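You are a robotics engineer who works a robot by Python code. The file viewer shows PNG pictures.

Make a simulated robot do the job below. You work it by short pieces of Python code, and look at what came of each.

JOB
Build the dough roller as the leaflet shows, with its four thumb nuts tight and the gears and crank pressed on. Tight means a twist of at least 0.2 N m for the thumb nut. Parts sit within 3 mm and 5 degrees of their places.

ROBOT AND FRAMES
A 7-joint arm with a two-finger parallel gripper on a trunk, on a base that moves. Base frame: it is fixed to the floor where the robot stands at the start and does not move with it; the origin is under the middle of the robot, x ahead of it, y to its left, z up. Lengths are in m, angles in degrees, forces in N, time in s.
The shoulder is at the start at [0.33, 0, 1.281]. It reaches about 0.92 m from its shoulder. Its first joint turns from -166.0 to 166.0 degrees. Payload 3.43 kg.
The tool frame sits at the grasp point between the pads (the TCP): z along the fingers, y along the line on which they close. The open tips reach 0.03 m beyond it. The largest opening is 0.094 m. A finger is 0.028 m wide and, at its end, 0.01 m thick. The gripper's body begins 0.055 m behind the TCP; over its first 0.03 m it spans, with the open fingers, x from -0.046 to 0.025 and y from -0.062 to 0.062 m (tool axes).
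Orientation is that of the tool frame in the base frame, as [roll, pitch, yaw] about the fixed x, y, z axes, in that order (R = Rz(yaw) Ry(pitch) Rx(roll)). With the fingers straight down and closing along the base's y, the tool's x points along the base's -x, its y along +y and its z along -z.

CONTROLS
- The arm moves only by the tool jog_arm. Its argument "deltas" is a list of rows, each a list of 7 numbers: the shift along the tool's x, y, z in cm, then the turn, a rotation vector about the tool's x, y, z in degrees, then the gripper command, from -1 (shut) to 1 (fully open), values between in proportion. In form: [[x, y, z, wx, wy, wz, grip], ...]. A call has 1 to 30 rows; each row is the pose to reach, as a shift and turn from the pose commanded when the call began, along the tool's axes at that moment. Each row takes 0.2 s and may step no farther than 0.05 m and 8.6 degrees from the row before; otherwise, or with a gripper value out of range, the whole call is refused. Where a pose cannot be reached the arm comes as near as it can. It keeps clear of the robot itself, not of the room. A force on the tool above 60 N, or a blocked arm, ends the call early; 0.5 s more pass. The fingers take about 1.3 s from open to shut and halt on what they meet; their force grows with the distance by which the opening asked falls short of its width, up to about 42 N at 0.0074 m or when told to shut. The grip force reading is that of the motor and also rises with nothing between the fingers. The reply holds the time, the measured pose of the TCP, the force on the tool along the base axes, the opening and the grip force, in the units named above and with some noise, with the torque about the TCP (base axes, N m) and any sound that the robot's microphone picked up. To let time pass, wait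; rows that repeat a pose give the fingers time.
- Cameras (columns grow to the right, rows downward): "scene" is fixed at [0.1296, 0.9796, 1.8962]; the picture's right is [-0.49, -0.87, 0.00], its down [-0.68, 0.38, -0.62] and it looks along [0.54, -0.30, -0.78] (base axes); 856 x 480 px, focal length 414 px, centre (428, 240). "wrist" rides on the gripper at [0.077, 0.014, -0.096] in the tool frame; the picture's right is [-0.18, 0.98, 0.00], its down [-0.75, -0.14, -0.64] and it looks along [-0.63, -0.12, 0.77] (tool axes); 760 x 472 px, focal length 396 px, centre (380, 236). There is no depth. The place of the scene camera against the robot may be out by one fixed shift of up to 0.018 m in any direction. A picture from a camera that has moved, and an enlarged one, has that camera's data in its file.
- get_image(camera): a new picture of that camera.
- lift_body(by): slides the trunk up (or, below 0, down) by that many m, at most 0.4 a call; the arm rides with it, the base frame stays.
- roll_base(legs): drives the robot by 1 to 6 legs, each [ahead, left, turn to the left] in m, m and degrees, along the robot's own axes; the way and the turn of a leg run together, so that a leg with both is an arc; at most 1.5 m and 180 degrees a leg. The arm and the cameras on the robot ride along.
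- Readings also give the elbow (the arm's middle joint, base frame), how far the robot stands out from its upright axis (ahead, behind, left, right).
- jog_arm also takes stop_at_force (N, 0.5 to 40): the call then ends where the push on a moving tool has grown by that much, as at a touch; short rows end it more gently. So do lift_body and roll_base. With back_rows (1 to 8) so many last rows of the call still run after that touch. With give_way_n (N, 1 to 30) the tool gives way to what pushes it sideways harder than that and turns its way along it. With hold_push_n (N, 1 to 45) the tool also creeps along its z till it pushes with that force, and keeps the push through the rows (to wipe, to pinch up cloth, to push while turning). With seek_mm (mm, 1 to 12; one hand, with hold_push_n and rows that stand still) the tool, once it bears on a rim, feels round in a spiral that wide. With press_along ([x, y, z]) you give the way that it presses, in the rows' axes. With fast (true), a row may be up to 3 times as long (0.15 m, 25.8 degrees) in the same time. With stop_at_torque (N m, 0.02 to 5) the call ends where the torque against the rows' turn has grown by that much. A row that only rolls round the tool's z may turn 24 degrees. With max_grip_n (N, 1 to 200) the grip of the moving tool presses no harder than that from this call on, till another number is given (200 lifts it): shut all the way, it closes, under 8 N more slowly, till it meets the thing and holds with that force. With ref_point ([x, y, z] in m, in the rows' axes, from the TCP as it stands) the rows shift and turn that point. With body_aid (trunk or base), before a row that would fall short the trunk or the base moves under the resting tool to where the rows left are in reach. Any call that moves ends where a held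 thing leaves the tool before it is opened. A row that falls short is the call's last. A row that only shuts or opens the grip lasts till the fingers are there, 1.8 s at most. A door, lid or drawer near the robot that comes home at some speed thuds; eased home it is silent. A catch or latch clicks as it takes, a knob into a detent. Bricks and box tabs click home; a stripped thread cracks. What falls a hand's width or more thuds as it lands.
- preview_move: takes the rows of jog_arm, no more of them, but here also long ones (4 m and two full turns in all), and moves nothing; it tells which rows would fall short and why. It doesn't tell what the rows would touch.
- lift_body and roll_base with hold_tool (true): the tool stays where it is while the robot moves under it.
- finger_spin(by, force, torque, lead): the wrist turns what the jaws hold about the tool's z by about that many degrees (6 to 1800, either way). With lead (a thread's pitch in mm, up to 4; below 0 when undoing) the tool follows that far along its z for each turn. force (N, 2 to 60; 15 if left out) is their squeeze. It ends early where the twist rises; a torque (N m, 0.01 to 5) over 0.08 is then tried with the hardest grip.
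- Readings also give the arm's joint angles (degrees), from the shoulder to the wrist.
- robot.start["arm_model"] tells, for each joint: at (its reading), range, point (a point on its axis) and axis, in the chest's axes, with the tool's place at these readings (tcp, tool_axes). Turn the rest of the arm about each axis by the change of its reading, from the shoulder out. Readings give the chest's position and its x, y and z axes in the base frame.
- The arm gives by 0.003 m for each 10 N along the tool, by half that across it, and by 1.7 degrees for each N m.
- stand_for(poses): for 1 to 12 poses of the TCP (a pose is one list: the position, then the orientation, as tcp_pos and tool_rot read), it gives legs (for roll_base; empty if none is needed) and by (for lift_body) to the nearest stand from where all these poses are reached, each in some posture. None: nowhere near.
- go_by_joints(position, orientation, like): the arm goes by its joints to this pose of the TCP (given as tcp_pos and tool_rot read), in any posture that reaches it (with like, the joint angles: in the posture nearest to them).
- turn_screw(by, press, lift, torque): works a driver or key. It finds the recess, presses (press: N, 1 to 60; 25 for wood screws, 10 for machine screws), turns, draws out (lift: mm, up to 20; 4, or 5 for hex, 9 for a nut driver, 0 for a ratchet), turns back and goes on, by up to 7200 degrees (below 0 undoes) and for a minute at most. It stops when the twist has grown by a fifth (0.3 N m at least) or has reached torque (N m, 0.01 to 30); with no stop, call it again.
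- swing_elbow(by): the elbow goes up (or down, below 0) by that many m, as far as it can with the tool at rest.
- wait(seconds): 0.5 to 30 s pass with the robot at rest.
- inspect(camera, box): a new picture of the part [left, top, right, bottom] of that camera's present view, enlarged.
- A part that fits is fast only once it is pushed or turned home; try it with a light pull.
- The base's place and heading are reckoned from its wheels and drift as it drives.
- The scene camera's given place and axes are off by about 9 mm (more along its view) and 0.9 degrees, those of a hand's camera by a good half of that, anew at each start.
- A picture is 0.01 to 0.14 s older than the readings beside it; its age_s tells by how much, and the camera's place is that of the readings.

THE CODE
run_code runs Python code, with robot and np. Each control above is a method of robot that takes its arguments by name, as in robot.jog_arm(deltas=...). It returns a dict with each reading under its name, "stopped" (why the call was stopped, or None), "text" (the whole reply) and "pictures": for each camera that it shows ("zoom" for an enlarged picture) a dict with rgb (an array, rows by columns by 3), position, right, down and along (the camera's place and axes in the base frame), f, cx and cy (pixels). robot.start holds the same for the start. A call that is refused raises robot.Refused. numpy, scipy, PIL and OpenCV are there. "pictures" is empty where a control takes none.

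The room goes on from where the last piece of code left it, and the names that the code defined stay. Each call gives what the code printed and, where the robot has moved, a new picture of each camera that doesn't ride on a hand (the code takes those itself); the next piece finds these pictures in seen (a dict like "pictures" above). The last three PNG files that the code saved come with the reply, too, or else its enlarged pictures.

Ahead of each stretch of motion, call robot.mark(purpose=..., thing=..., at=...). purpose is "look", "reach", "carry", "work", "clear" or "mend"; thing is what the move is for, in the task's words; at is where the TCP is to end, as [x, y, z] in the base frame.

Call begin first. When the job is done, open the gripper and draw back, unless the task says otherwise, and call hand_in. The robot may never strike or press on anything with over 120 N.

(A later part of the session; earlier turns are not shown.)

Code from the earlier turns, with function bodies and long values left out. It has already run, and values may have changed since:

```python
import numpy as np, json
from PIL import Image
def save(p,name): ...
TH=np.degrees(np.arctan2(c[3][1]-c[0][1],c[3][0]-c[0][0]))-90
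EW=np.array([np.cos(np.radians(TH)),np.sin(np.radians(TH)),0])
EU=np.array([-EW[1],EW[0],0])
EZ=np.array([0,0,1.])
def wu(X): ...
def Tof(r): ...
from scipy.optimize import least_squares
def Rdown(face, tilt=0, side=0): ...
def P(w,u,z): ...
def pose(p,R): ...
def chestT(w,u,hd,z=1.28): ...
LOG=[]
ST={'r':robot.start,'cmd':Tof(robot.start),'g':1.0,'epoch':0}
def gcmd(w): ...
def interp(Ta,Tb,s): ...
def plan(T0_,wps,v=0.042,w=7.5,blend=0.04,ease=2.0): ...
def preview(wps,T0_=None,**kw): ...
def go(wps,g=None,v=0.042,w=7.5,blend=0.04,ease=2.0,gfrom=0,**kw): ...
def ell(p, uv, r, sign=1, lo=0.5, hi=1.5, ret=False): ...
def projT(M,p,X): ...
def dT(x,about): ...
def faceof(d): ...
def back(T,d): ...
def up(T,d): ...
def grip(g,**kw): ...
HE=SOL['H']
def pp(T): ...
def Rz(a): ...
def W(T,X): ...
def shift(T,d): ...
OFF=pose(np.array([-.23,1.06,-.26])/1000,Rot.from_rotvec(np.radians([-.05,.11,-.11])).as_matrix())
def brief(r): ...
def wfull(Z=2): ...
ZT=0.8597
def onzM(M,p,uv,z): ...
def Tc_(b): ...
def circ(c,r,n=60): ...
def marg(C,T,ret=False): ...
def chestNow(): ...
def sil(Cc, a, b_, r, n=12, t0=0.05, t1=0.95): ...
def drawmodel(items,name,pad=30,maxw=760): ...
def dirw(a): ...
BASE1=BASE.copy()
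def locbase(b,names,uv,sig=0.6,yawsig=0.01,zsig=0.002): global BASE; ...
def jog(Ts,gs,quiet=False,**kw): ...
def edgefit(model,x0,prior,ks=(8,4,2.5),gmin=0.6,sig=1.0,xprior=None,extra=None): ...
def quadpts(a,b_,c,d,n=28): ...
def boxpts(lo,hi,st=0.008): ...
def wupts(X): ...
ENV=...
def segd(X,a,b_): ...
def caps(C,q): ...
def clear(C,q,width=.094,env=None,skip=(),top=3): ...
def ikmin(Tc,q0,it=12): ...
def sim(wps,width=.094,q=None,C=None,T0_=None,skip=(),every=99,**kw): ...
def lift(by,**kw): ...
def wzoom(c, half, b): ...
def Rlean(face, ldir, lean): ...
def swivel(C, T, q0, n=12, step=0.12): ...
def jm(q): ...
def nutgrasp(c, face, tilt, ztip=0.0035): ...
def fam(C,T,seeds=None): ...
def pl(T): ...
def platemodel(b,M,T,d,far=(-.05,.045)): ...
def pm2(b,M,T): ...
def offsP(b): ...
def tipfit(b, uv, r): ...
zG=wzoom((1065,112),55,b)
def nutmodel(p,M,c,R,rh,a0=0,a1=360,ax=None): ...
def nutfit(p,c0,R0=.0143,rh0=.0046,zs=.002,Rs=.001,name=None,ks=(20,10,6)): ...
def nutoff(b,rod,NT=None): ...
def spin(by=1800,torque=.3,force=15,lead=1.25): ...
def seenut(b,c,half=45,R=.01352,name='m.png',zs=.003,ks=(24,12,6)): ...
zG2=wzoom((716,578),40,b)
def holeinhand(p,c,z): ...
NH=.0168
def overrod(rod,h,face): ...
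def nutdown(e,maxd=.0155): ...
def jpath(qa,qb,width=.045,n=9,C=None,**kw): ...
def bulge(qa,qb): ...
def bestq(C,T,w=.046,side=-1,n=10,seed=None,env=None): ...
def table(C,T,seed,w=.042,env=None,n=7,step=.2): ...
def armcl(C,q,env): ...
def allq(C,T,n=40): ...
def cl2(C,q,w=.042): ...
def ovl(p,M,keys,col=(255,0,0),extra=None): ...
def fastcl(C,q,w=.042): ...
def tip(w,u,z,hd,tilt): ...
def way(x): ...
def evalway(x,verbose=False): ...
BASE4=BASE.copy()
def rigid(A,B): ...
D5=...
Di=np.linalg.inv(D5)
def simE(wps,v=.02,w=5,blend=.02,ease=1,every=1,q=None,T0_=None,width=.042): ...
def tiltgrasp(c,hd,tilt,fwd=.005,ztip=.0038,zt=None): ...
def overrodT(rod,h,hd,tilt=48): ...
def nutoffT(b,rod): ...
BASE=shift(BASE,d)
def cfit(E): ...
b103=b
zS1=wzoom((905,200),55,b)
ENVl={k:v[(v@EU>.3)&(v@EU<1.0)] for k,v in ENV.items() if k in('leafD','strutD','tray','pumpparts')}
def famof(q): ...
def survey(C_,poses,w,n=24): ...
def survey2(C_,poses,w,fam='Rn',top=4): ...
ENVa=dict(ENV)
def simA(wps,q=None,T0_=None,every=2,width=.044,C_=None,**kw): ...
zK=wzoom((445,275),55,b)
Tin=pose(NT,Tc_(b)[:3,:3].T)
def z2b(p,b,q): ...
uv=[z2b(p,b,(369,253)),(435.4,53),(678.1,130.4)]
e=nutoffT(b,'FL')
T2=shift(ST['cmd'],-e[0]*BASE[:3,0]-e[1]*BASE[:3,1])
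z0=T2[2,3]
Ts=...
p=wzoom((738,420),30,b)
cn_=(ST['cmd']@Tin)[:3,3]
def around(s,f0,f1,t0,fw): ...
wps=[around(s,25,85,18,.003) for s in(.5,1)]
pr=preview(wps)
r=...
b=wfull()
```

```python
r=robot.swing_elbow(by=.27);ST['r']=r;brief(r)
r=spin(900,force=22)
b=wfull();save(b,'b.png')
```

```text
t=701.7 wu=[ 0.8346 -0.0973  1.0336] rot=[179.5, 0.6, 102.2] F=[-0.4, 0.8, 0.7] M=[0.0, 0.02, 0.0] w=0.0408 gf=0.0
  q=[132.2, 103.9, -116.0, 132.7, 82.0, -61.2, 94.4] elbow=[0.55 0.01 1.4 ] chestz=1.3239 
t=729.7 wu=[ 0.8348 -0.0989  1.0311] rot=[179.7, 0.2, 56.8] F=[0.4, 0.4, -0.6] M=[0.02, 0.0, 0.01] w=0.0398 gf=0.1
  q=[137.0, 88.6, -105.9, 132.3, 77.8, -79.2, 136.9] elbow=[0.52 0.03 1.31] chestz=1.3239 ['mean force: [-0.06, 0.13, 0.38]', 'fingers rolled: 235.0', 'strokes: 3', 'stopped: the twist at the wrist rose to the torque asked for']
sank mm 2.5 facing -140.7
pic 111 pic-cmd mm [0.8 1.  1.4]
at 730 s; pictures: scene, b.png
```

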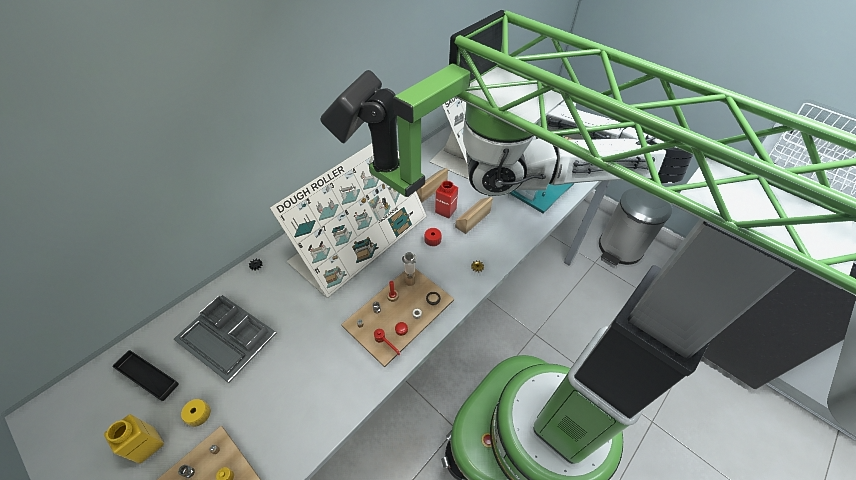

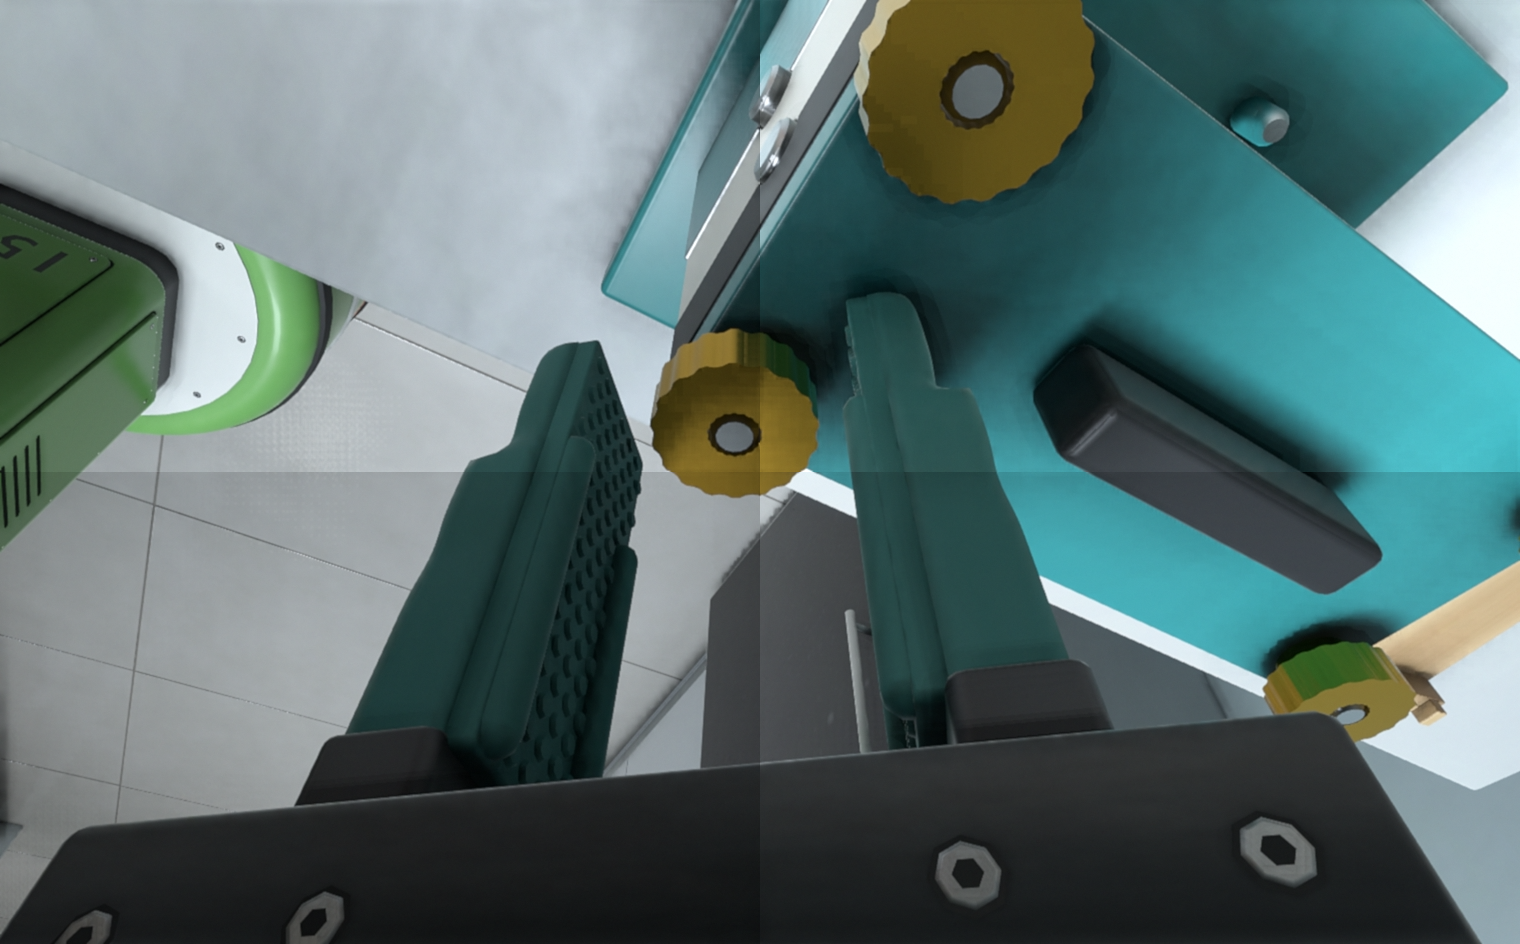

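```python
def gearpts(g):
    # outline pieces of a 12-tooth gear in its own frame (top face z=0); g=(Rtip,Rroot,half angle at root, at middle, at tip in deg)
    Rt,Rr,a0,a1,a2=g;out=[]
    rs=np.linspace(Rr+.0007,Rt-.0005,5);ha=np.radians(np.polyval(np.polyfit([Rr,(Rr+Rt)/2,Rt],[a0,a1,a2],2),rs))
    for k in range(12):
        th=np.radians(30*k)
        for s in(1,-1): out.append(np.c_[rs*np.cos(th+s*ha),rs*np.sin(th+s*ha),0*rs])
        a=th+np.radians(a2)*np.array([-.4,.4]);out.append(np.c_[Rt*np.cos(a),Rt*np.sin(a),0*a])
    return out
def gearmodel(p,M,T,g,rb=None,only=None):
    L=[(p,M,W(T,X)) for i,X in enumerate(gearpts(g)) if only is None or i//3 in only]
    if rb: L.append((p,M,W(T,circ([0,0,0],rb,30))))
    return L
def tips2pose(p,M,uvs,z):
    X=np.array([onzM(M,p,q,z) for q in uvs]);s=least_squares(lambda x:np.linalg.norm(X[:,:2]-x[:2],axis=1)-x[2],[*X.mean(0)[:2],.018]);c=np.r_[s.x[:2],z]
    an=np.arctan2(*(X-c)[:,1::-1].T);ph=np.degrees(np.angle(np.exp(12j*an).mean()))/12;return pose(c,Rz(ph)),s.x[2]
tipsK=[(213,106),(183,192),(202,288),(260,366),(345,412),(436,413),(285,55),(377,54),(466,103),(528,193),(540,290),(505,372)]
Mk=Tc_(zK)@HE
for z in(.868,.870,.872): T_,R_=tips2pose(zK,Mk,tipsK,z);print(z,wu(T_[:3,3]),R_,faceof(T_[:3,0]))
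tipsB=[(1130,36),(1213,14),(1286,37),(1322,95),(1311,170),(1263,241),(1197,287),(1128,303),(1067,289),(1030,246),(1018,178),(1058,100)]
bb=LOG[81];Mb=Tc_(bb)@HE
for z in(.868,.870,.872): T_,R_=tips2pose(bb,Mb,tipsB,z);print(z,wu(T_[:3,3]),R_,faceof(T_[:3,0]))
def Tg_(x): return pose(np.r_[x[:2],x[2]],Rz(x[3]))
T0g,_=tips2pose(bb,Mb,tipsB,.871)
b87=LOG[87]
def mod(x): return gearmodel(bb,Mb,Tg_(x),x[4:9])+gearmodel(zG,Tc_(zG)@HE,Tg_(x),x[4:9])+gearmodel(zG2,Tc_(zG2)@HE,Tg_(x),x[4:9])
x0=[*T0g[:3,3],np.degrees(np.arctan2(T0g[1,0],T0g[0,0])),.0186,.0127,9.5,7,2]
x,sd=edgefit(mod,x0,[.002,.002,.002,2,.001,.001,2,2,1],ks=(10,6,4),gmin=.3,sig=1.5);print(x,sd);GEAR=x[4:9];xB=x
drawmodel(mod(x),'m.png',maxw=600)
```

```text
0.868 [1.2963 0.685  0.868 ] 0.019290892559389795 -14.81743428705194
0.87 [1.2953 0.6847 0.87  ] 0.019074952581126577 -14.817434287049704
0.872 [1.2944 0.6844 0.872 ] 0.018859012602863528 -14.817434287047583
0.868 [0.8025 0.2496 0.868 ] 0.020005998985853736 -8.574008686199287
0.87 [0.8013 0.2493 0.87  ] 0.019647856019202672 -8.5740086862005
0.872 [0.8001 0.249  0.872 ] 0.019289713052551765 -8.574008686202312
edgefit n 346 median |res| 0.44 >2px 35
[ 0.6877  0.48    0.8709  9.0534  0.0194  0.0146 10.5825  6.4475  1.8995] [0.     0.     0.0001 0.0539 0.     0.0009 2.6624 1.037  0.1759]
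at 730 s; pictures: m.png
```

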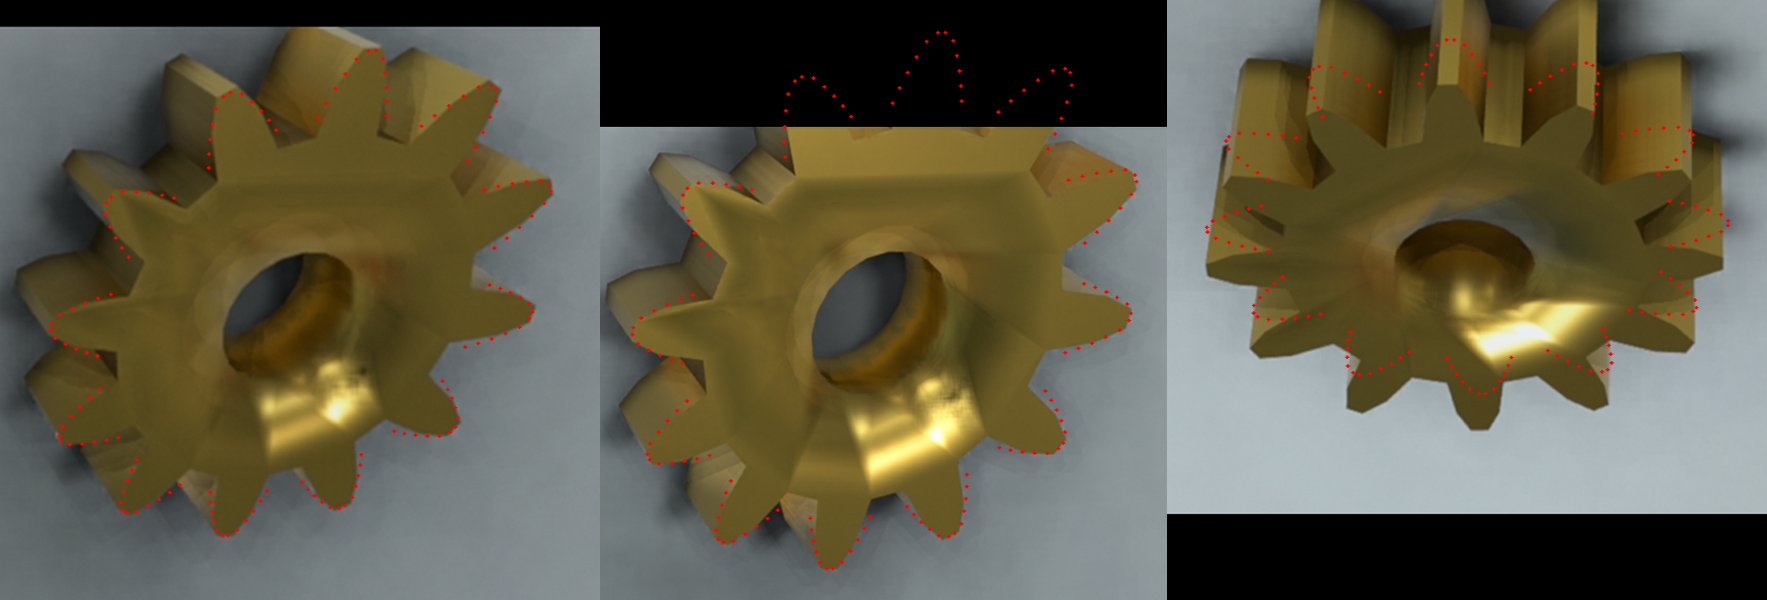

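```python
T0g,_=tips2pose(bb,Mb,tipsB,.875)
x0=[*T0g[:3,3],9.05,.0188,.0127,10.5,7,2]
x,sd=edgefit(mod,x0,[.002,.002,.002,2,.001,.00001,2,2,1],ks=(14,8,4),gmin=.3,sig=1.5);print(x,sd);GEAR=x[4:9];xB=x
drawmodel(mod(x),'m.png',maxw=600);gB4=Tg_(x)
# thickness from the bottom corners of the tooth tips in the oblique view
T_=Tg_(x);Mz=Tc_(zG2)@HE;Image.fromarray(zG2['rgb']).save('z.png')
for h in(.012,.013,.014,.015):
    print(h,projT(Mz,zG2,W(T_,[[GEAR[0]*np.cos(a),GEAR[0]*np.sin(a),-h] for a in np.radians([90,120,150])])).round(0).tolist())
print(wu(T_[:3,3]))
```

```text
edgefit n 319 median |res| 0.71 >2px 65
[ 0.6859  0.4788  0.8746  9.1723  0.0189  0.0127 10.3265  6.6559  2.3211] [0.     0.     0.0001 0.0712 0.     0.     0.231  0.1162 0.203 ]
0.012 [[449.0, 68.0], [349.0, 50.0], [252.0, 71.0]]
0.013 [[450.0, 61.0], [349.0, 43.0], [253.0, 64.0]]
0.014 [[450.0, 54.0], [350.0, 36.0], [254.0, 57.0]]
0.015 [[450.0, 47.0], [351.0, 29.0], [255.0, 50.0]]
[0.7987 0.2486 0.8746]
at 730 s; pictures: m.png, z.png
```

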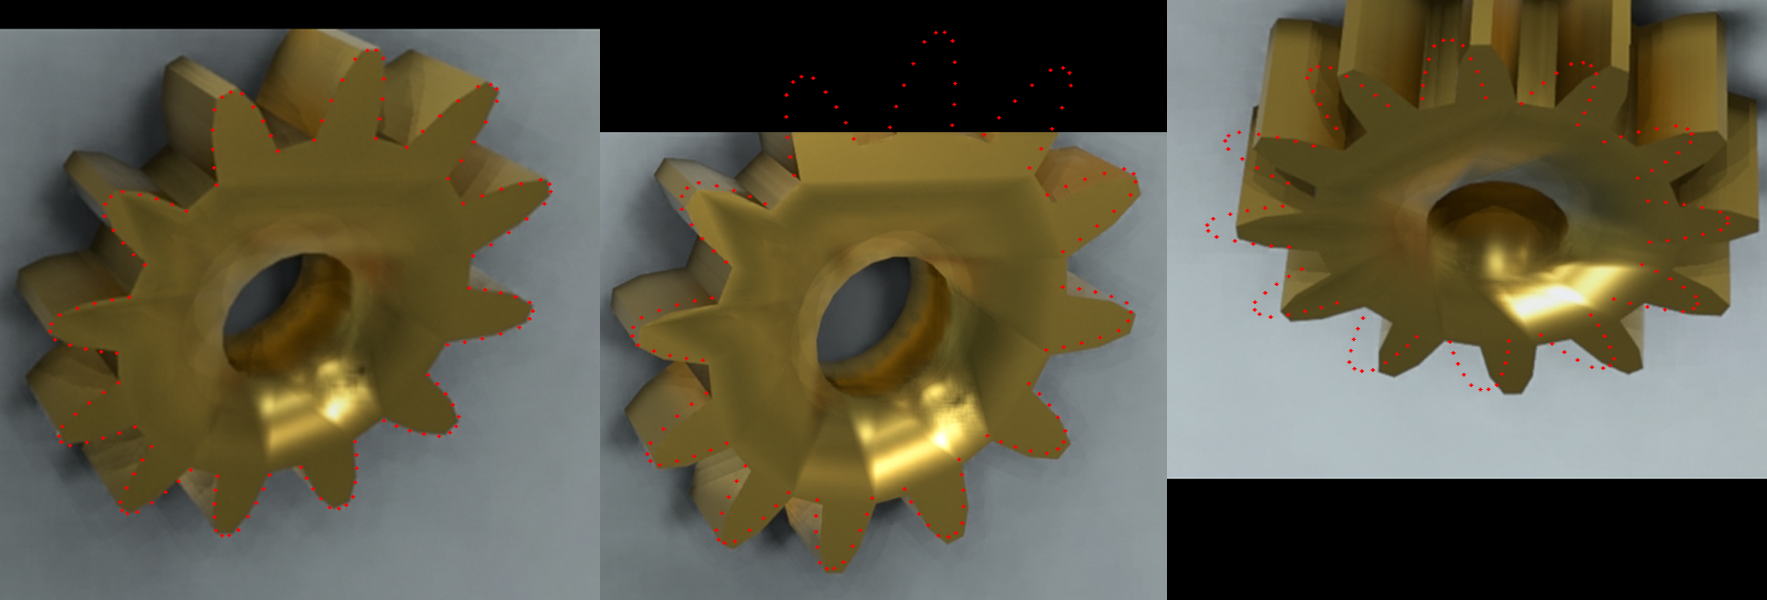

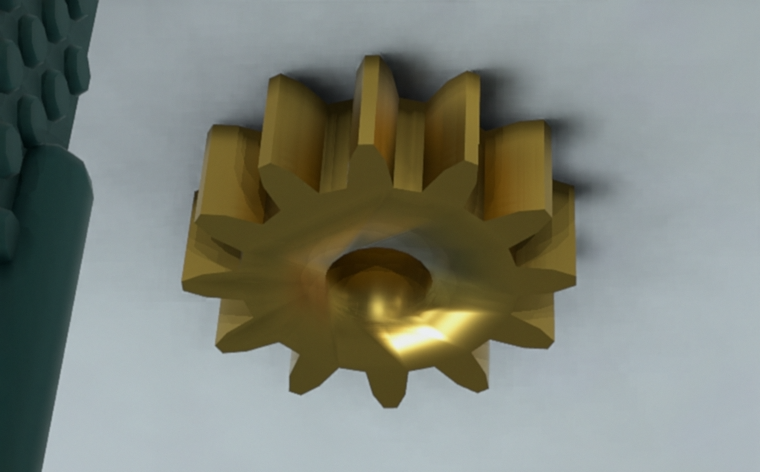

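```python
Bsave=BASE.copy()
def onplane(M,p,uv,B,ax,val):
    Mb_=np.linalg.inv(B)@M;d=Mb_[:3,:3]@np.r_[(np.asarray(uv,float)+.5-[p['cx'],p['cy']])/p['f'],1];return Mb_[:3,3]+d*(val-Mb_[ax,3])/d[ax]
locbase(b103,['rodBR_t','rodFR_t','pinBR'],[tipfit(b103,(735,431),15),(1039,538.5),ell(b103,(630,254),10,-1,lo=.6,hi=1.4)],sig=[.5,1.5,.8],yawsig=.003)
B103=BASE.copy();Mz=b103['Tf']@HE
for nm,q in[('steel tip',(480,42)),('wood tip',(432,333)),('steel collar',(322,316))]: print(nm,(onplane(Mz,zS1,q,BASE,0,0)*1000).round(1))
def shaftm(p,M,B,z,ytip,ycol,x=0,r=.004):
    Cb=W(np.linalg.inv(B),M[:3,3]);a=np.linspace(0,2*np.pi,25)
    return [(p,M,W(B,X)) for X in sil(Cb,np.array([x,ytip+.002,z]),np.array([x,ycol-.001,z]),r,8)+[np.c_[x+.003*np.cos(a),ytip+0*a,z+.003*np.sin(a)],np.c_[x+.005*np.cos(a),ycol+0*a,z+.005*np.sin(a)]]]
drawmodel(shaftm(zS1,Mz,BASE,.061,-.126,-.0915)+shaftm(zS1,Mz,BASE,.093,-.106,-.0915),'m.png',maxw=900)
bb=LOG[85];BASE=BASE4.copy();locbase(bb,['rodFR_t','rodBR_t'],[(735,427),(636,20)],yawsig=.002);Mz2=bb['Tf']@HE
for nm,q in[('steel tip',(922,57)),('wood tip',(851,122)),('wood collar',(777,135)),('steel collar',(771,78))]: print(nm,(onplane(Mz2,bb,q,BASE,0,0)*1000).round(1))
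BASE=Bsave
```

```text
res [-0.2 -0.2  0.   0.4  0.5  0.1  0.1 -0.3  0.2 -0.1 -0.1  0.4] base moved mm [ 0.51 -2.89  0.31] yaw -0.01 -> [ 0.8633 -0.1801  0.8796] -0.96
steel tip [   0.  -122.5   57.5]
wood tip [   0.  -104.4   89.4]
steel collar [  0.  -90.3  57. ]
res [-0.3  0.1  0.2 -0.1 -0.1 -0.3 -0.6  0.4 -0.   0. ] base moved mm [-1.85 -2.3  -1.24] yaw 0.04 -> [ 0.8627 -0.1772  0.8773] -0.95
steel tip [   0.  -124.2   57.4]
wood tip [   0.  -106.2   91. ]
wood collar [  0.  -92.6  90.9]
steel collar [  0.  -91.9  51.6]
at 730 s; pictures: m.png
```

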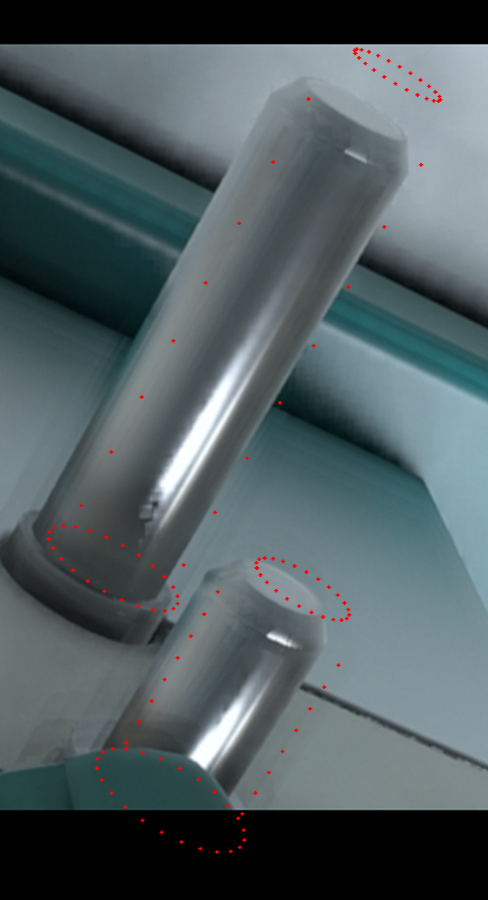

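```python
HG=.012;gK=P(1.2953,.6847,.870);gKe=W(Di,gK);WALLW=1.340
Ce=Di@chestNow()
for dz in(-.04,0,.04):
    print(dz);survey2(up(Ce,dz),[((hd,tl),tiltgrasp(gKe+EZ*.002,hd,tl,fwd=.003,zt=ZT),[-25,86,-135,72,70,-70,-40]) for hd in(-29,) for tl in(30,34,38,42)],.052,top=3)
def mountT(y,z,tl=36,B=None,roll=0,x=0):
    # gear frame (outer face centre, z outward along -y of the base, x down) 
    B=BASE1 if B is None else B
    return B@pose([x,y,z],np.array([[0,0,-1.],[1,0,0],[0,-1,0]]).T@Rz(roll))
Tg0=tiltgrasp(P(0,0,.872),0,36,fwd=.003,zt=ZT);Tin0=np.linalg.inv(Tg0)@pose(P(0,0,.872),Rz(TH));print(pp(Tin0))
Tm=mountT(-.103,.09)@np.linalg.inv(Tin0);print(wu(Tm[:3,3]),wu(Tm[:3,2]),wu(Tm[:3,0]),wu((Tm@HE)[:3,3]))
cr=P(1.23,-.585,.885)
tg={'mU':Tm,'mUback':shift(Tm,-EU*.06),'mL':mountT(-.103,.058,roll=15)@np.linalg.inv(Tin0),'mC':mountT(-.175,.058)@np.linalg.inv(Tin0),'brass':tiltgrasp(P(.808,.242,.872),66,36,zt=ZT),'crank':tiltgrasp(cr,-23,36,zt=.868),'crankUp':up(tiltgrasp(cr,-23,36,zt=.868),.12)}
print(list(tg))
for w_,u_,hd in[(.22,-.13,-32),(.28,-.14,-35),(.30,-.15,-45),(.33,-.13,-40),(.36,-.1,-50)]:
    for z in(1.25,1.33):
        s_=P(w_,u_,0)+dirw(hd)*.333;C_=chestT(s_@EW,s_@EU,hd,z);print((w_,u_,hd,z),wu(s_)[:2].round(2),[marg(C_,T) for T in tg.values()])
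```

```text
-0.04
   ((-29, 34), array([ -26.,   92., -139.,   75.,   77.,  -67.,  -41.]), [(0.014, 'body', 'tray'), (0.019, 'fore', 'leafD'), (0.02, 'cam', 'wall')])
   ((-29, 38), array([ -27.,   91., -139.,   75.,   75.,  -70.,  -39.]), [(0.01, 'body', 'tray'), (0.023, 'fore', 'leafD'), (0.029, 'cam', 'wall')])
   ((-29, 30), array([ -24.,   93., -138.,   75.,   80.,  -64.,  -44.]), [(0.011, 'cam', 'wall'), (0.014, 'fore', 'leafD'), (0.018, 'body', 'tray')])
0
   ((-29, 34), array([ -27.,   86., -139.,   69.,   75.,  -66.,  -42.]), [(0.014, 'body', 'tray'), (0.02, 'cam', 'wall'), (0.021, 'fore', 'leafD')])
   ((-29, 38), array([ -28.,   85., -139.,   68.,   72.,  -69.,  -39.]), [(0.01, 'body', 'tray'), (0.026, 'fore', 'leafD'), (0.029, 'cam', 'wall')])
   ((-29, 30), array([ -25.,   87., -138.,   69.,   78.,  -63.,  -44.]), [(0.011, 'cam', 'wall'), (0.016, 'fore', 'leafD'), (0.018, 'body', 'tray')])
0.04
   ((-29, 34), array([ -28.,   80., -138.,   62.,   73.,  -64.,  -43.]), [(0.014, 'body', 'tray'), (0.02, 'cam', 'wall'), (0.026, 'fore', 'leafD')])
   ((-29, 38), array([ -30.,   79., -139.,   61.,   70.,  -67.,  -41.]), [(0.01, 'body', 'tray'), (0.029, 'cam', 'wall'), (0.031, 'fore', 'leafD')])
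   ((-29, 30), array([ -27.,   81., -138.,   62.,   76.,  -61.,  -46.]), [(0.011, 'cam', 'wall'), (0.018, 'body', 'tray'), (0.021, 'fore', 'leafD')])
(array([-2.27, -0.  , 28.02]), array([180., -36.,   0.]))
[ 0.8741 -0.3069  0.9834] [ 0.0059  0.809  -0.5878] [-0.0043 -0.5878 -0.809 ] [ 0.8551 -0.421   0.9718]
['mU', 'mUback', 'mL', 'mC', 'brass', 'crank', 'crankUp']
(0.22, -0.13, -32, 1.25) [ 0.5  -0.31] [18, 24, 14, 27, 45, 35, 43]
(0.22, -0.13, -32, 1.33) [ 0.5  -0.31] [24, 30, 23, 35, 44, 22, 39]
(0.28, -0.14, -35, 1.25) [ 0.55 -0.33] [7, 13, 5, 16, 45, 50, 44]
(0.28, -0.14, -35, 1.33) [ 0.55 -0.33] [14, 19, 14, 24, 47, 43, 51]
(0.3, -0.15, -45, 1.25) [ 0.54 -0.39] [7, 11, 5, 14, 48, 49, 44]
(0.3, -0.15, -45, 1.33) [ 0.54 -0.39] [14, 18, 13, 22, 44, 42, 50]
(0.33, -0.13, -40, 1.25) [ 0.59 -0.34] [1, 7, 0, 10, 41, 48, 44]
(0.33, -0.13, -40, 1.33) [ 0.59 -0.34] [9, 14, 9, 18, 46, 46, 49]
(0.36, -0.1, -50, 1.25) [ 0.57 -0.36] [2, 7, 0, 11, 40, 48, 44]
(0.36, -0.1, -50, 1.33) [ 0.57 -0.36] [10, 14, 10, 19, 38, 47, 49]
at 730 s; pictures: none, as the robot has not moved
```

```python
X=np.array([wu(x) for x in ENV['tray']]);keep=~((X[:,2]>.875)&(X[:,1]<.779+(X[:,0]-1.065)*.176+.012));ENV['tray']=ENV['tray'][keep];ENVa['tray']=ENV['tray'];ENVl['tray']=ENV['tray']
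TK=tiltgrasp(gKe+EZ*.002,-29,36,fwd=.003,zt=ZT)
c0=Di@ST['cmd']
viaK=[up(c0,.05),pose(P(.95,-.02,1.11),Rlean(-75,-30,6)),pose(P(1.06,.10,1.12),Rlean(-20,-30,12)),pose(P(1.083,.33,1.10),Rlean(10,0,20)),pose(P(1.07,.72,1.10),Rlean(70,70,12)),pose(P(1.17,.76,1.03),Rlean(130,130,26)),up(back(TK,.06),.01)]
BK=[.025,.08,.08,.12,.06,.04]
q_=simA(viaK,blend=BK,every=3,width=.052,v=.046,w=8.3);print(len(plan(c0,viaK,v=.046,w=8.3,blend=BK)))
table(Di@chestNow(),viaK[-1],q_,env=ENVl,n=4,step=.2)
```

```text
[ 0.846 -0.098  1.043] [ 137.   90. -104.  132.   80.  -80.  136.]  [(0.013, 'finger', 'asm'), (0.017, 'finger', 'asm')]
[ 0.875 -0.076  1.09 ] [133.  94. -98. 135.  89. -82. 124.]  [(0.042, 'finger', 'asm'), (0.063, 'finger', 'asm')]
[ 0.915 -0.046  1.1  ] [126.  95. -96. 137.  92. -84. 107.]  [(0.072, 'finger', 'asm'), (0.073, 'finger', 'asm')]
[ 0.957 -0.009  1.109] [118.  96. -94. 138.  96. -86.  92.]  [(0.094, 'finger', 'asm'), (0.12, 'finger', 'ketchup')]
[1.003 0.038 1.115] [108.  95. -92. 139. 100. -88.  78.]  [(0.102, 'finger', 'ketchup'), (0.123, 'finger', 'ketchup')]
[1.049 0.106 1.117] [ 95.  94. -91. 139. 103. -90.  67.]  [(0.1, 'finger', 'ketchup'), (0.101, 'finger', 'ketchup')]
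[1.073 0.23  1.109] [ 75.  93. -92. 142. 107. -90.  69.]  [(0.072, 'body', 'leafD'), (0.086, 'body', 'strutD')]
[1.08  0.365 1.101] [ 50.  91. -92. 140. 107. -90.  73.]  [(0.047, 'body', 'leafD'), (0.063, 'body', 'strutD')]
[1.077 0.501 1.1  ] [ 25.  90. -92. 132. 105. -91.  70.]  [(0.038, 'body', 'leafD'), (0.056, 'finger', 'leafD')]
[1.073 0.637 1.1  ] [  2.  90. -92. 116. 101. -95.  58.]  [(0.049, 'finger', 'leafD'), (0.054, 'body', 'leafD')]
[1.09  0.721 1.086] [-14.  90. -95.  99.  96. -99.  32.]  [(0.079, 'finger', 'leafD'), (0.096, 'body', 'leafD')]
[1.128 0.743 1.06 ] [ -21.   89. -100.   88.   89. -100.    4.]  [(0.09, 'cam', 'leafD'), (0.1, 'finger', 'leafD')]
[1.173 0.753 1.026] [ -24.   88. -107.   81.   80.  -96.  -22.]  [(0.07, 'cam', 'leafD'), (0.089, 'finger', 'leafD')]
[1.246 0.72  0.961] [ -21.   84. -120.   78.   65.  -85.  -40.]  [(0.048, 'finger', 'wall'), (0.055, 'fore', 'leafD')]
[1.253 0.716 0.955] [ -21.   84. -121.   78.   63.  -84.  -41.]  [(0.041, 'finger', 'wall'), (0.049, 'fore', 'leafD')]
worst 0.013
41
    [ -18.   61.  -89.   73.   32. -102.  -60.] elbow [1.07 0.44 1.15] arm 0.024 ('elbow', 'leafD')
    [-17.  66. -96.  74.  38. -99. -55.] elbow [1.09 0.44 1.17] arm 0.024 ('elbow', 'leafD')
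    [ -17.   70. -102.   75.   45.  -96.  -51.] elbow [1.1  0.44 1.19] arm 0.027 ('elbow', 'leafD')
    [ -18.   75. -108.   76.   51.  -93.  -48.] elbow [1.1  0.45 1.22] arm 0.032 ('elbow', 'leafD')
    [ -19.   80. -115.   77.   57.  -89.  -44.] elbow [1.11 0.46 1.24] arm 0.041 ('elbow', 'leafD')
    [ -21.   84. -121.   78.   63.  -84.  -41.] elbow [1.11 0.47 1.27] arm 0.049 ('fore', 'leafD')
    [ -23.   88. -128.   79.   69.  -79.  -39.] elbow [1.1  0.48 1.29] arm 0.057 ('fore', 'leafD')
    [ -26.   92. -134.   79.   75.  -74.  -37.] elbow [1.1  0.49 1.31] arm 0.065 ('fore', 'leafD')
    [ -30.   96. -141.   79.   80.  -68.  -36.] elbow [1.09 0.51 1.33] arm 0.074 ('fore', 'leafD')
at 730 s; pictures: none, as the robot has not moved
```

```python
wps=[D5@T for T in viaK]
robot.mark(purpose='reach',thing='black gear',at=[float(v) for v in (D5@TK)[:3,3]])
r=go(wps[:3],blend=BK[:2],v=.046,w=8.3,g=gcmd(.052),gfrom=.4)
if not r['stopped']:
    q_=simA(viaK[3:],blend=BK[3:],every=9,width=.052,v=.046,w=8.3)
    r=go(wps[3:],blend=BK[3:],v=.046,w=8.3)
    print(clear(Di@chestNow(),np.array(r['joint angles']),.052))
    b=wfull();save(b,'b.png')
```

```text
t=733.8 wu=[1.0531 0.0968 1.1196] rot=[178.0, -12.0, 176.7] F=[0.4, -0.2, 0.5] M=[-0.04, 0.0, 0.02] w=0.0517 gf=0.0
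  q=[94.1, 92.1, -91.3, 136.4, 102.1, -91.3, 62.6] elbow=[ 0.78 -0.07  1.34] chestz=1.3345 
  off target mm [ 1.9  2.  -0.2] deg [-0.02  0.29 -0.36]
[1.061 0.111 1.119] [ 93.  92. -92. 137. 102. -91.  63.]  [(0.097, 'body', 'leafD'), (0.101, 'finger', 'ketchup')]
[1.077 0.504 1.1  ] [ 25.  88. -92. 132. 103. -92.  70.]  [(0.038, 'body', 'leafD'), (0.056, 'finger', 'leafD')]
[1.128 0.743 1.059] [ -21.   88. -100.   88.   87. -100.    4.]  [(0.09, 'cam', 'leafD'), (0.1, 'finger', 'leafD')]
[1.253 0.716 0.955] [ -21.   83. -121.   77.   62.  -83.  -41.]  [(0.041, 'finger', 'wall'), (0.05, 'fore', 'leafD')]
worst 0.038
t=739.3 wu=[1.2586 0.7092 0.9552] rot=[179.9, -36.0, -12.4] F=[0.3, -0.3, 0.1] M=[0.03, 0.0, 0.01] w=0.0517 gf=0.1
  q=[-21.3, 83.2, -121.2, 75.8, 63.1, -83.4, -42.2] elbow=[1.1  0.46 1.27] chestz=1.3314 
  off target mm [ 5.9 -0.9  0.7] deg [-0.21 -0.07 -0.37]
[(0.035, 'finger', 'wall'), (0.047, 'fore', 'leafD'), (0.05, 'cam', 'wall')]
pic 112 pic-cmd mm [ 5.5 -1.   0.3]
at 739 s; pictures: scene, b.png
```

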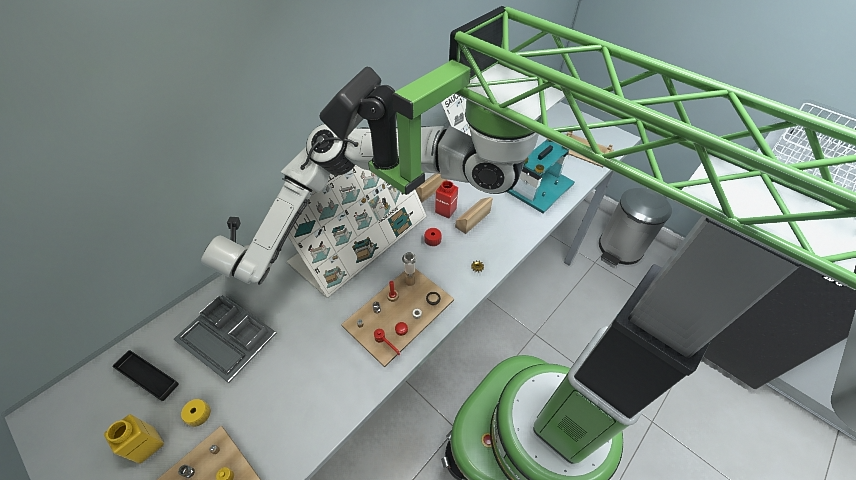

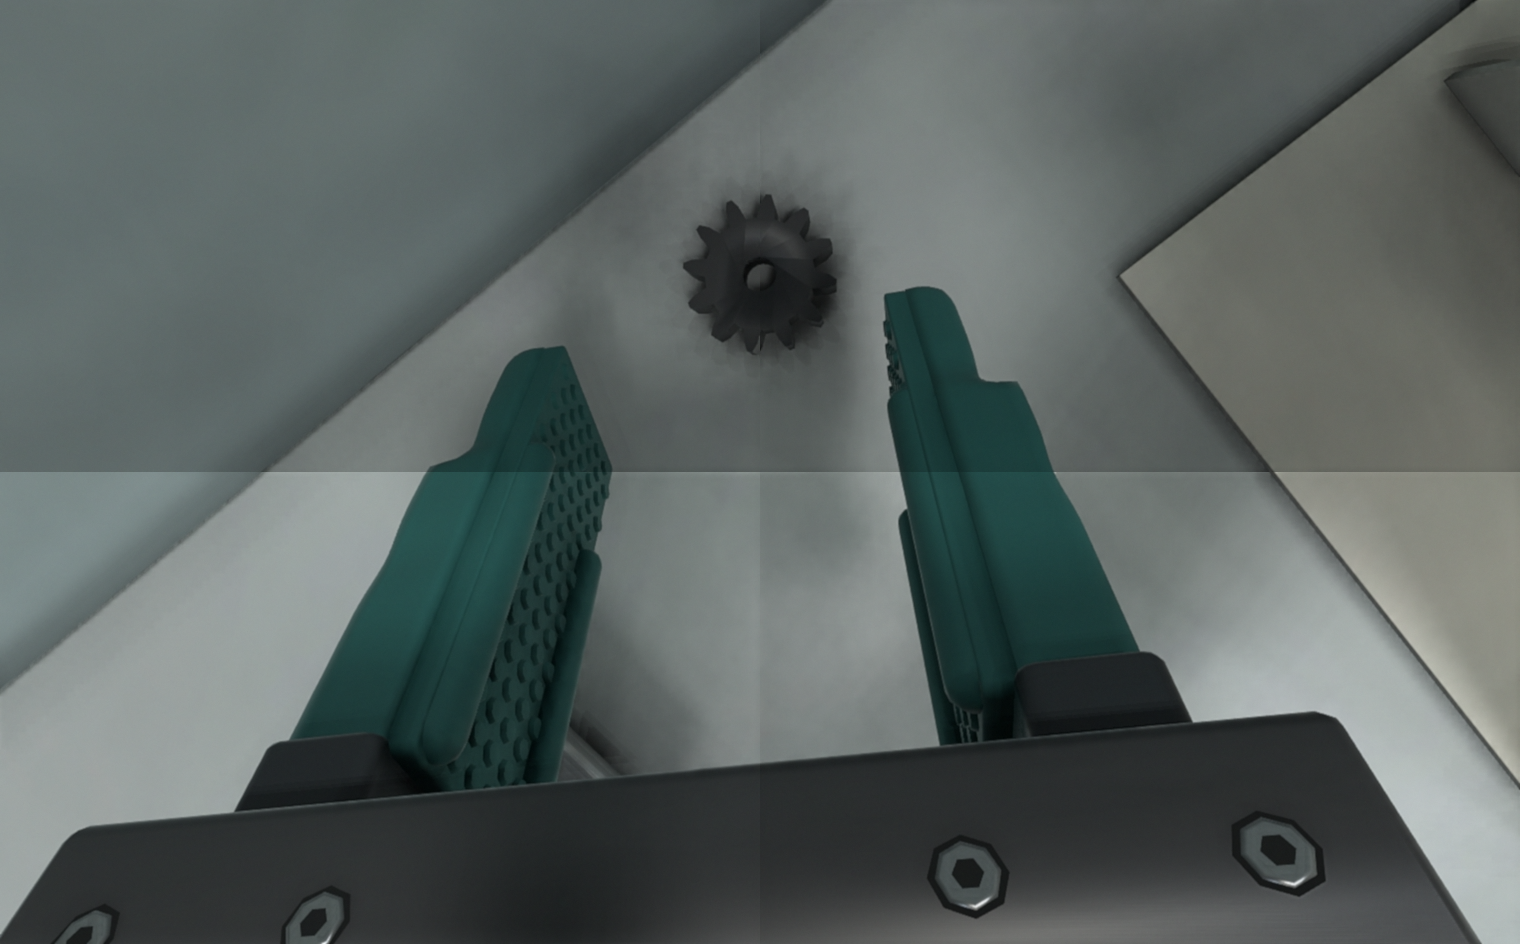

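```python
def resync(b=None):
    Ts=[Tof(ST['r'])@OFF]+([b['T']] if b is not None else [])
    T=interp(Ts[0],Ts[-1],.5);ST['cmd']=T
    if b is not None: b['cmd']=T.copy()
resync(b)
def gearfit(p,T0_,only=None,ks=(16,8,4),name='m.png',zs=.003,free=False,gmin=.25):
    M=Tc_(p)@HE
    def Tf(x): return T0_@dT(np.r_[x[:3],x[4:6],x[3]],np.zeros(3))
    x,sd=edgefit(lambda x:gearmodel(p,M,Tf(x),GEAR,only=only),np.zeros(6),[.002,.002,zs,.05]+[.02 if free else 1e-5]*2,ks=ks,gmin=gmin,sig=1.5)
    if name: drawmodel(gearmodel(p,M,Tf(x),GEAR),name,maxw=600)
    T=Tf(x);print('gear',wu(T[:3,3]),'moved',(x[:3]*1000).round(2),np.degrees(x[3:]).round(2),'sd',(sd[:3]*1000).round(2));return T
M=Tc_(b)@HE;p=wzoom((760,275),50,b)
TG=gearfit(p,pose(onzM(M,b,(759,273),.872),Rz(TH-14.8)));print(faceof(TG[:3,0]))
print('wall',wu(onzM(M,b,(830,0),TG[2,3]-HG)),wu(onzM(M,b,(0,692),TG[2,3]-HG)),'footD e1',wu(W(Di,onzM(M,b,(1120,276),TG[2,3]-HG+.002))))
hdK=faceof(TG[:3,0])-15
Tg=tiltgrasp(TG[:3,3],hdK,36,fwd=.0097,ztip=.0022,zt=TG[2,3]-HG)
q_=np.array(ST['r']['joint angles']);table(Di@chestNow(),Di@Tg,q_,env=ENVl,n=3,step=.2);print(clear(Di@chestNow(),ikmin(np.linalg.inv(chestNow())@Tg,q_)[0],.05,top=6))
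```

```text
edgefit n 144 median |res| 0.31 >2px 6
gear [1.2979 0.6826 0.8748] moved [-0.56  0.02  2.81] [-0.41  0.   -0.  ] sd [0.06 0.02 0.29]
-15.207666280464633
wall [1.3418 0.6269 0.8628] [1.348  0.9361 0.8628] footD e1 [1.2454 0.6205 0.8648]
    [-19.  59. -92.  60.  30. -90. -62.] elbow [1.06 0.44 1.14] arm -0.004 ('fore', 'leafD')
    [-18.  63. -99.  61.  37. -88. -58.] elbow [1.07 0.44 1.16] arm -0.004 ('fore', 'leafD')
    [ -18.   67. -106.   63.   44.  -85.  -54.] elbow [1.08 0.45 1.18] arm -0.003 ('fore', 'leafD')
    [ -19.   71. -113.   64.   50.  -82.  -51.] elbow [1.09 0.45 1.2 ] arm -0.001 ('fore', 'leafD')
    [ -20.   75. -120.   65.   56.  -78.  -48.] elbow [1.1  0.46 1.22] arm 0.002 ('fore', 'leafD')
    [ -22.   79. -127.   66.   63.  -74.  -45.] elbow [1.1  0.47 1.24] arm 0.007 ('fore', 'leafD')
    [ -25.   82. -134.   66.   69.  -70.  -43.] elbow [1.1  0.48 1.26] arm 0.013 ('fore', 'leafD')
[(0.002, 'finger', 'wall'), (0.005, 'fore', 'leafD'), (0.016, 'cam', 'wall'), (0.022, 'elbow', 'leafD'), (0.026, 'body', 'wall'), (0.035, 'finger', 'wall')]
at 739 s; pictures: m.png
```

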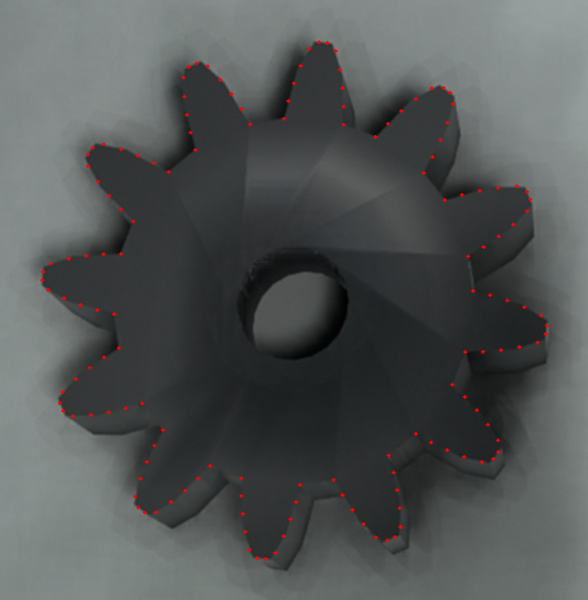

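```python
r=robot.swing_elbow(by=.065);ST['r']=r;brief(r)
HG=.013
Tg=tiltgrasp(TG[:3,3],hdK,37,fwd=.0095,ztip=.0022,zt=TG[2,3]-.0134)
for dz in(0,.04):
    print(dz);simA([Di@up(back(Tg,.025),.002),Di@Tg],every=9,width=.05,v=.012,C_=up(Di@chestNow(),dz));
    print(armcl(up(Di@chestNow(),dz),ikmin(np.linalg.inv(up(chestNow(),dz))@Tg,r['joint angles'])[0],ENVl))
```

```text
t=740.6 wu=[1.2575 0.7096 0.9541] rot=[-180.0, -36.1, -12.5] F=[1.2, 0.2, 0.3] M=[0.01, 0.0, 0.0] w=0.0517 gf=0.0
  q=[-30.7, 94.7, -142.5, 76.8, 81.4, -67.0, -36.4] elbow=[1.08 0.51 1.34] chestz=1.334 
0
[1.26  0.714 0.953] [ -31.   94. -143.   76.   81.  -67.  -37.]  [(0.035, 'finger', 'wall'), (0.049, 'cam', 'wall')]
[1.292 0.694 0.896] [ -31.   87. -146.   66.   79.  -63.  -40.]  [(0.002, 'finger', 'wall'), (0.018, 'cam', 'wall')]
worst 0.002
(np.float64(0.026743331492146222), 'fore', 'leafD')
0.04
[1.26  0.714 0.953] [ -32.   89. -144.   71.   80.  -65.  -37.]  [(0.035, 'finger', 'wall'), (0.049, 'cam', 'wall')]
[1.292 0.694 0.896] [ -33.   80. -147.   58.   79.  -61.  -42.]  [(0.002, 'finger', 'wall'), (0.018, 'cam', 'wall')]
worst 0.002
(np.float64(0.03159393813754656), 'fore', 'leafD')
at 741 s; pictures: scene
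```

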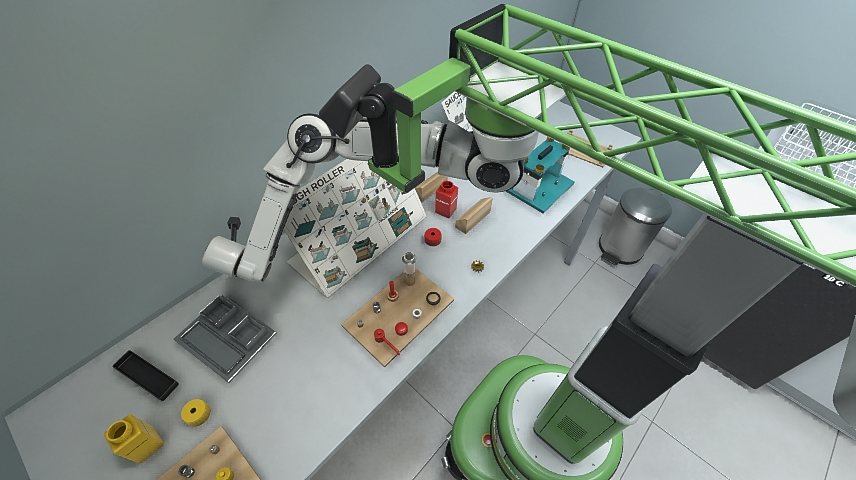

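```python
r=go([up(back(Tg,.025),.002),Tg],g=gcmd(.049),v=.012,blend=.01,ease=1,stop_at_force=6)
print(armcl(Di@chestNow(),np.array(r['joint angles']),ENVl))
b=wfull();M=Tc_(b)@HE;p=wzoom(projT(M,b,TG[:3,3]),65,b);TG2=gearfit(p,TG);print(pp(np.linalg.inv(Tc_(b))@TG2));save(b,'b.png')
```

```text
t=743.8 wu=[1.2903 0.6893 0.895 ] rot=[-179.8, -36.6, -12.6] F=[0.4, -0.2, -1.0] M=[0.01, 0.03, 0.02] w=0.0488 gf=0.0
  q=[-25.8, 81.3, -134.3, 64.8, 68.6, -69.7, -42.5] elbow=[1.09 0.48 1.25] chestz=1.338 
  off target mm [-1.1  1.6 -0.9] deg [0.12 0.27 0.15]
(np.float64(0.016681971622004077), 'fore', 'leafD')
pic 113 pic-cmd mm [-1.5  1.6 -0.7]
edgefit n 143 median |res| 0.31 >2px 4
gear [1.2988 0.6818 0.8746] moved [ 1.01 -0.51 -0.21] [ 0.03 -0.   -0.  ] sd [0.02 0.03 0.2 ]
(array([-4.99,  0.28, 22.93]), array([-169.24,  -35.17,  -18.42]))
at 744 s; pictures: scene, m.png, b.png
```

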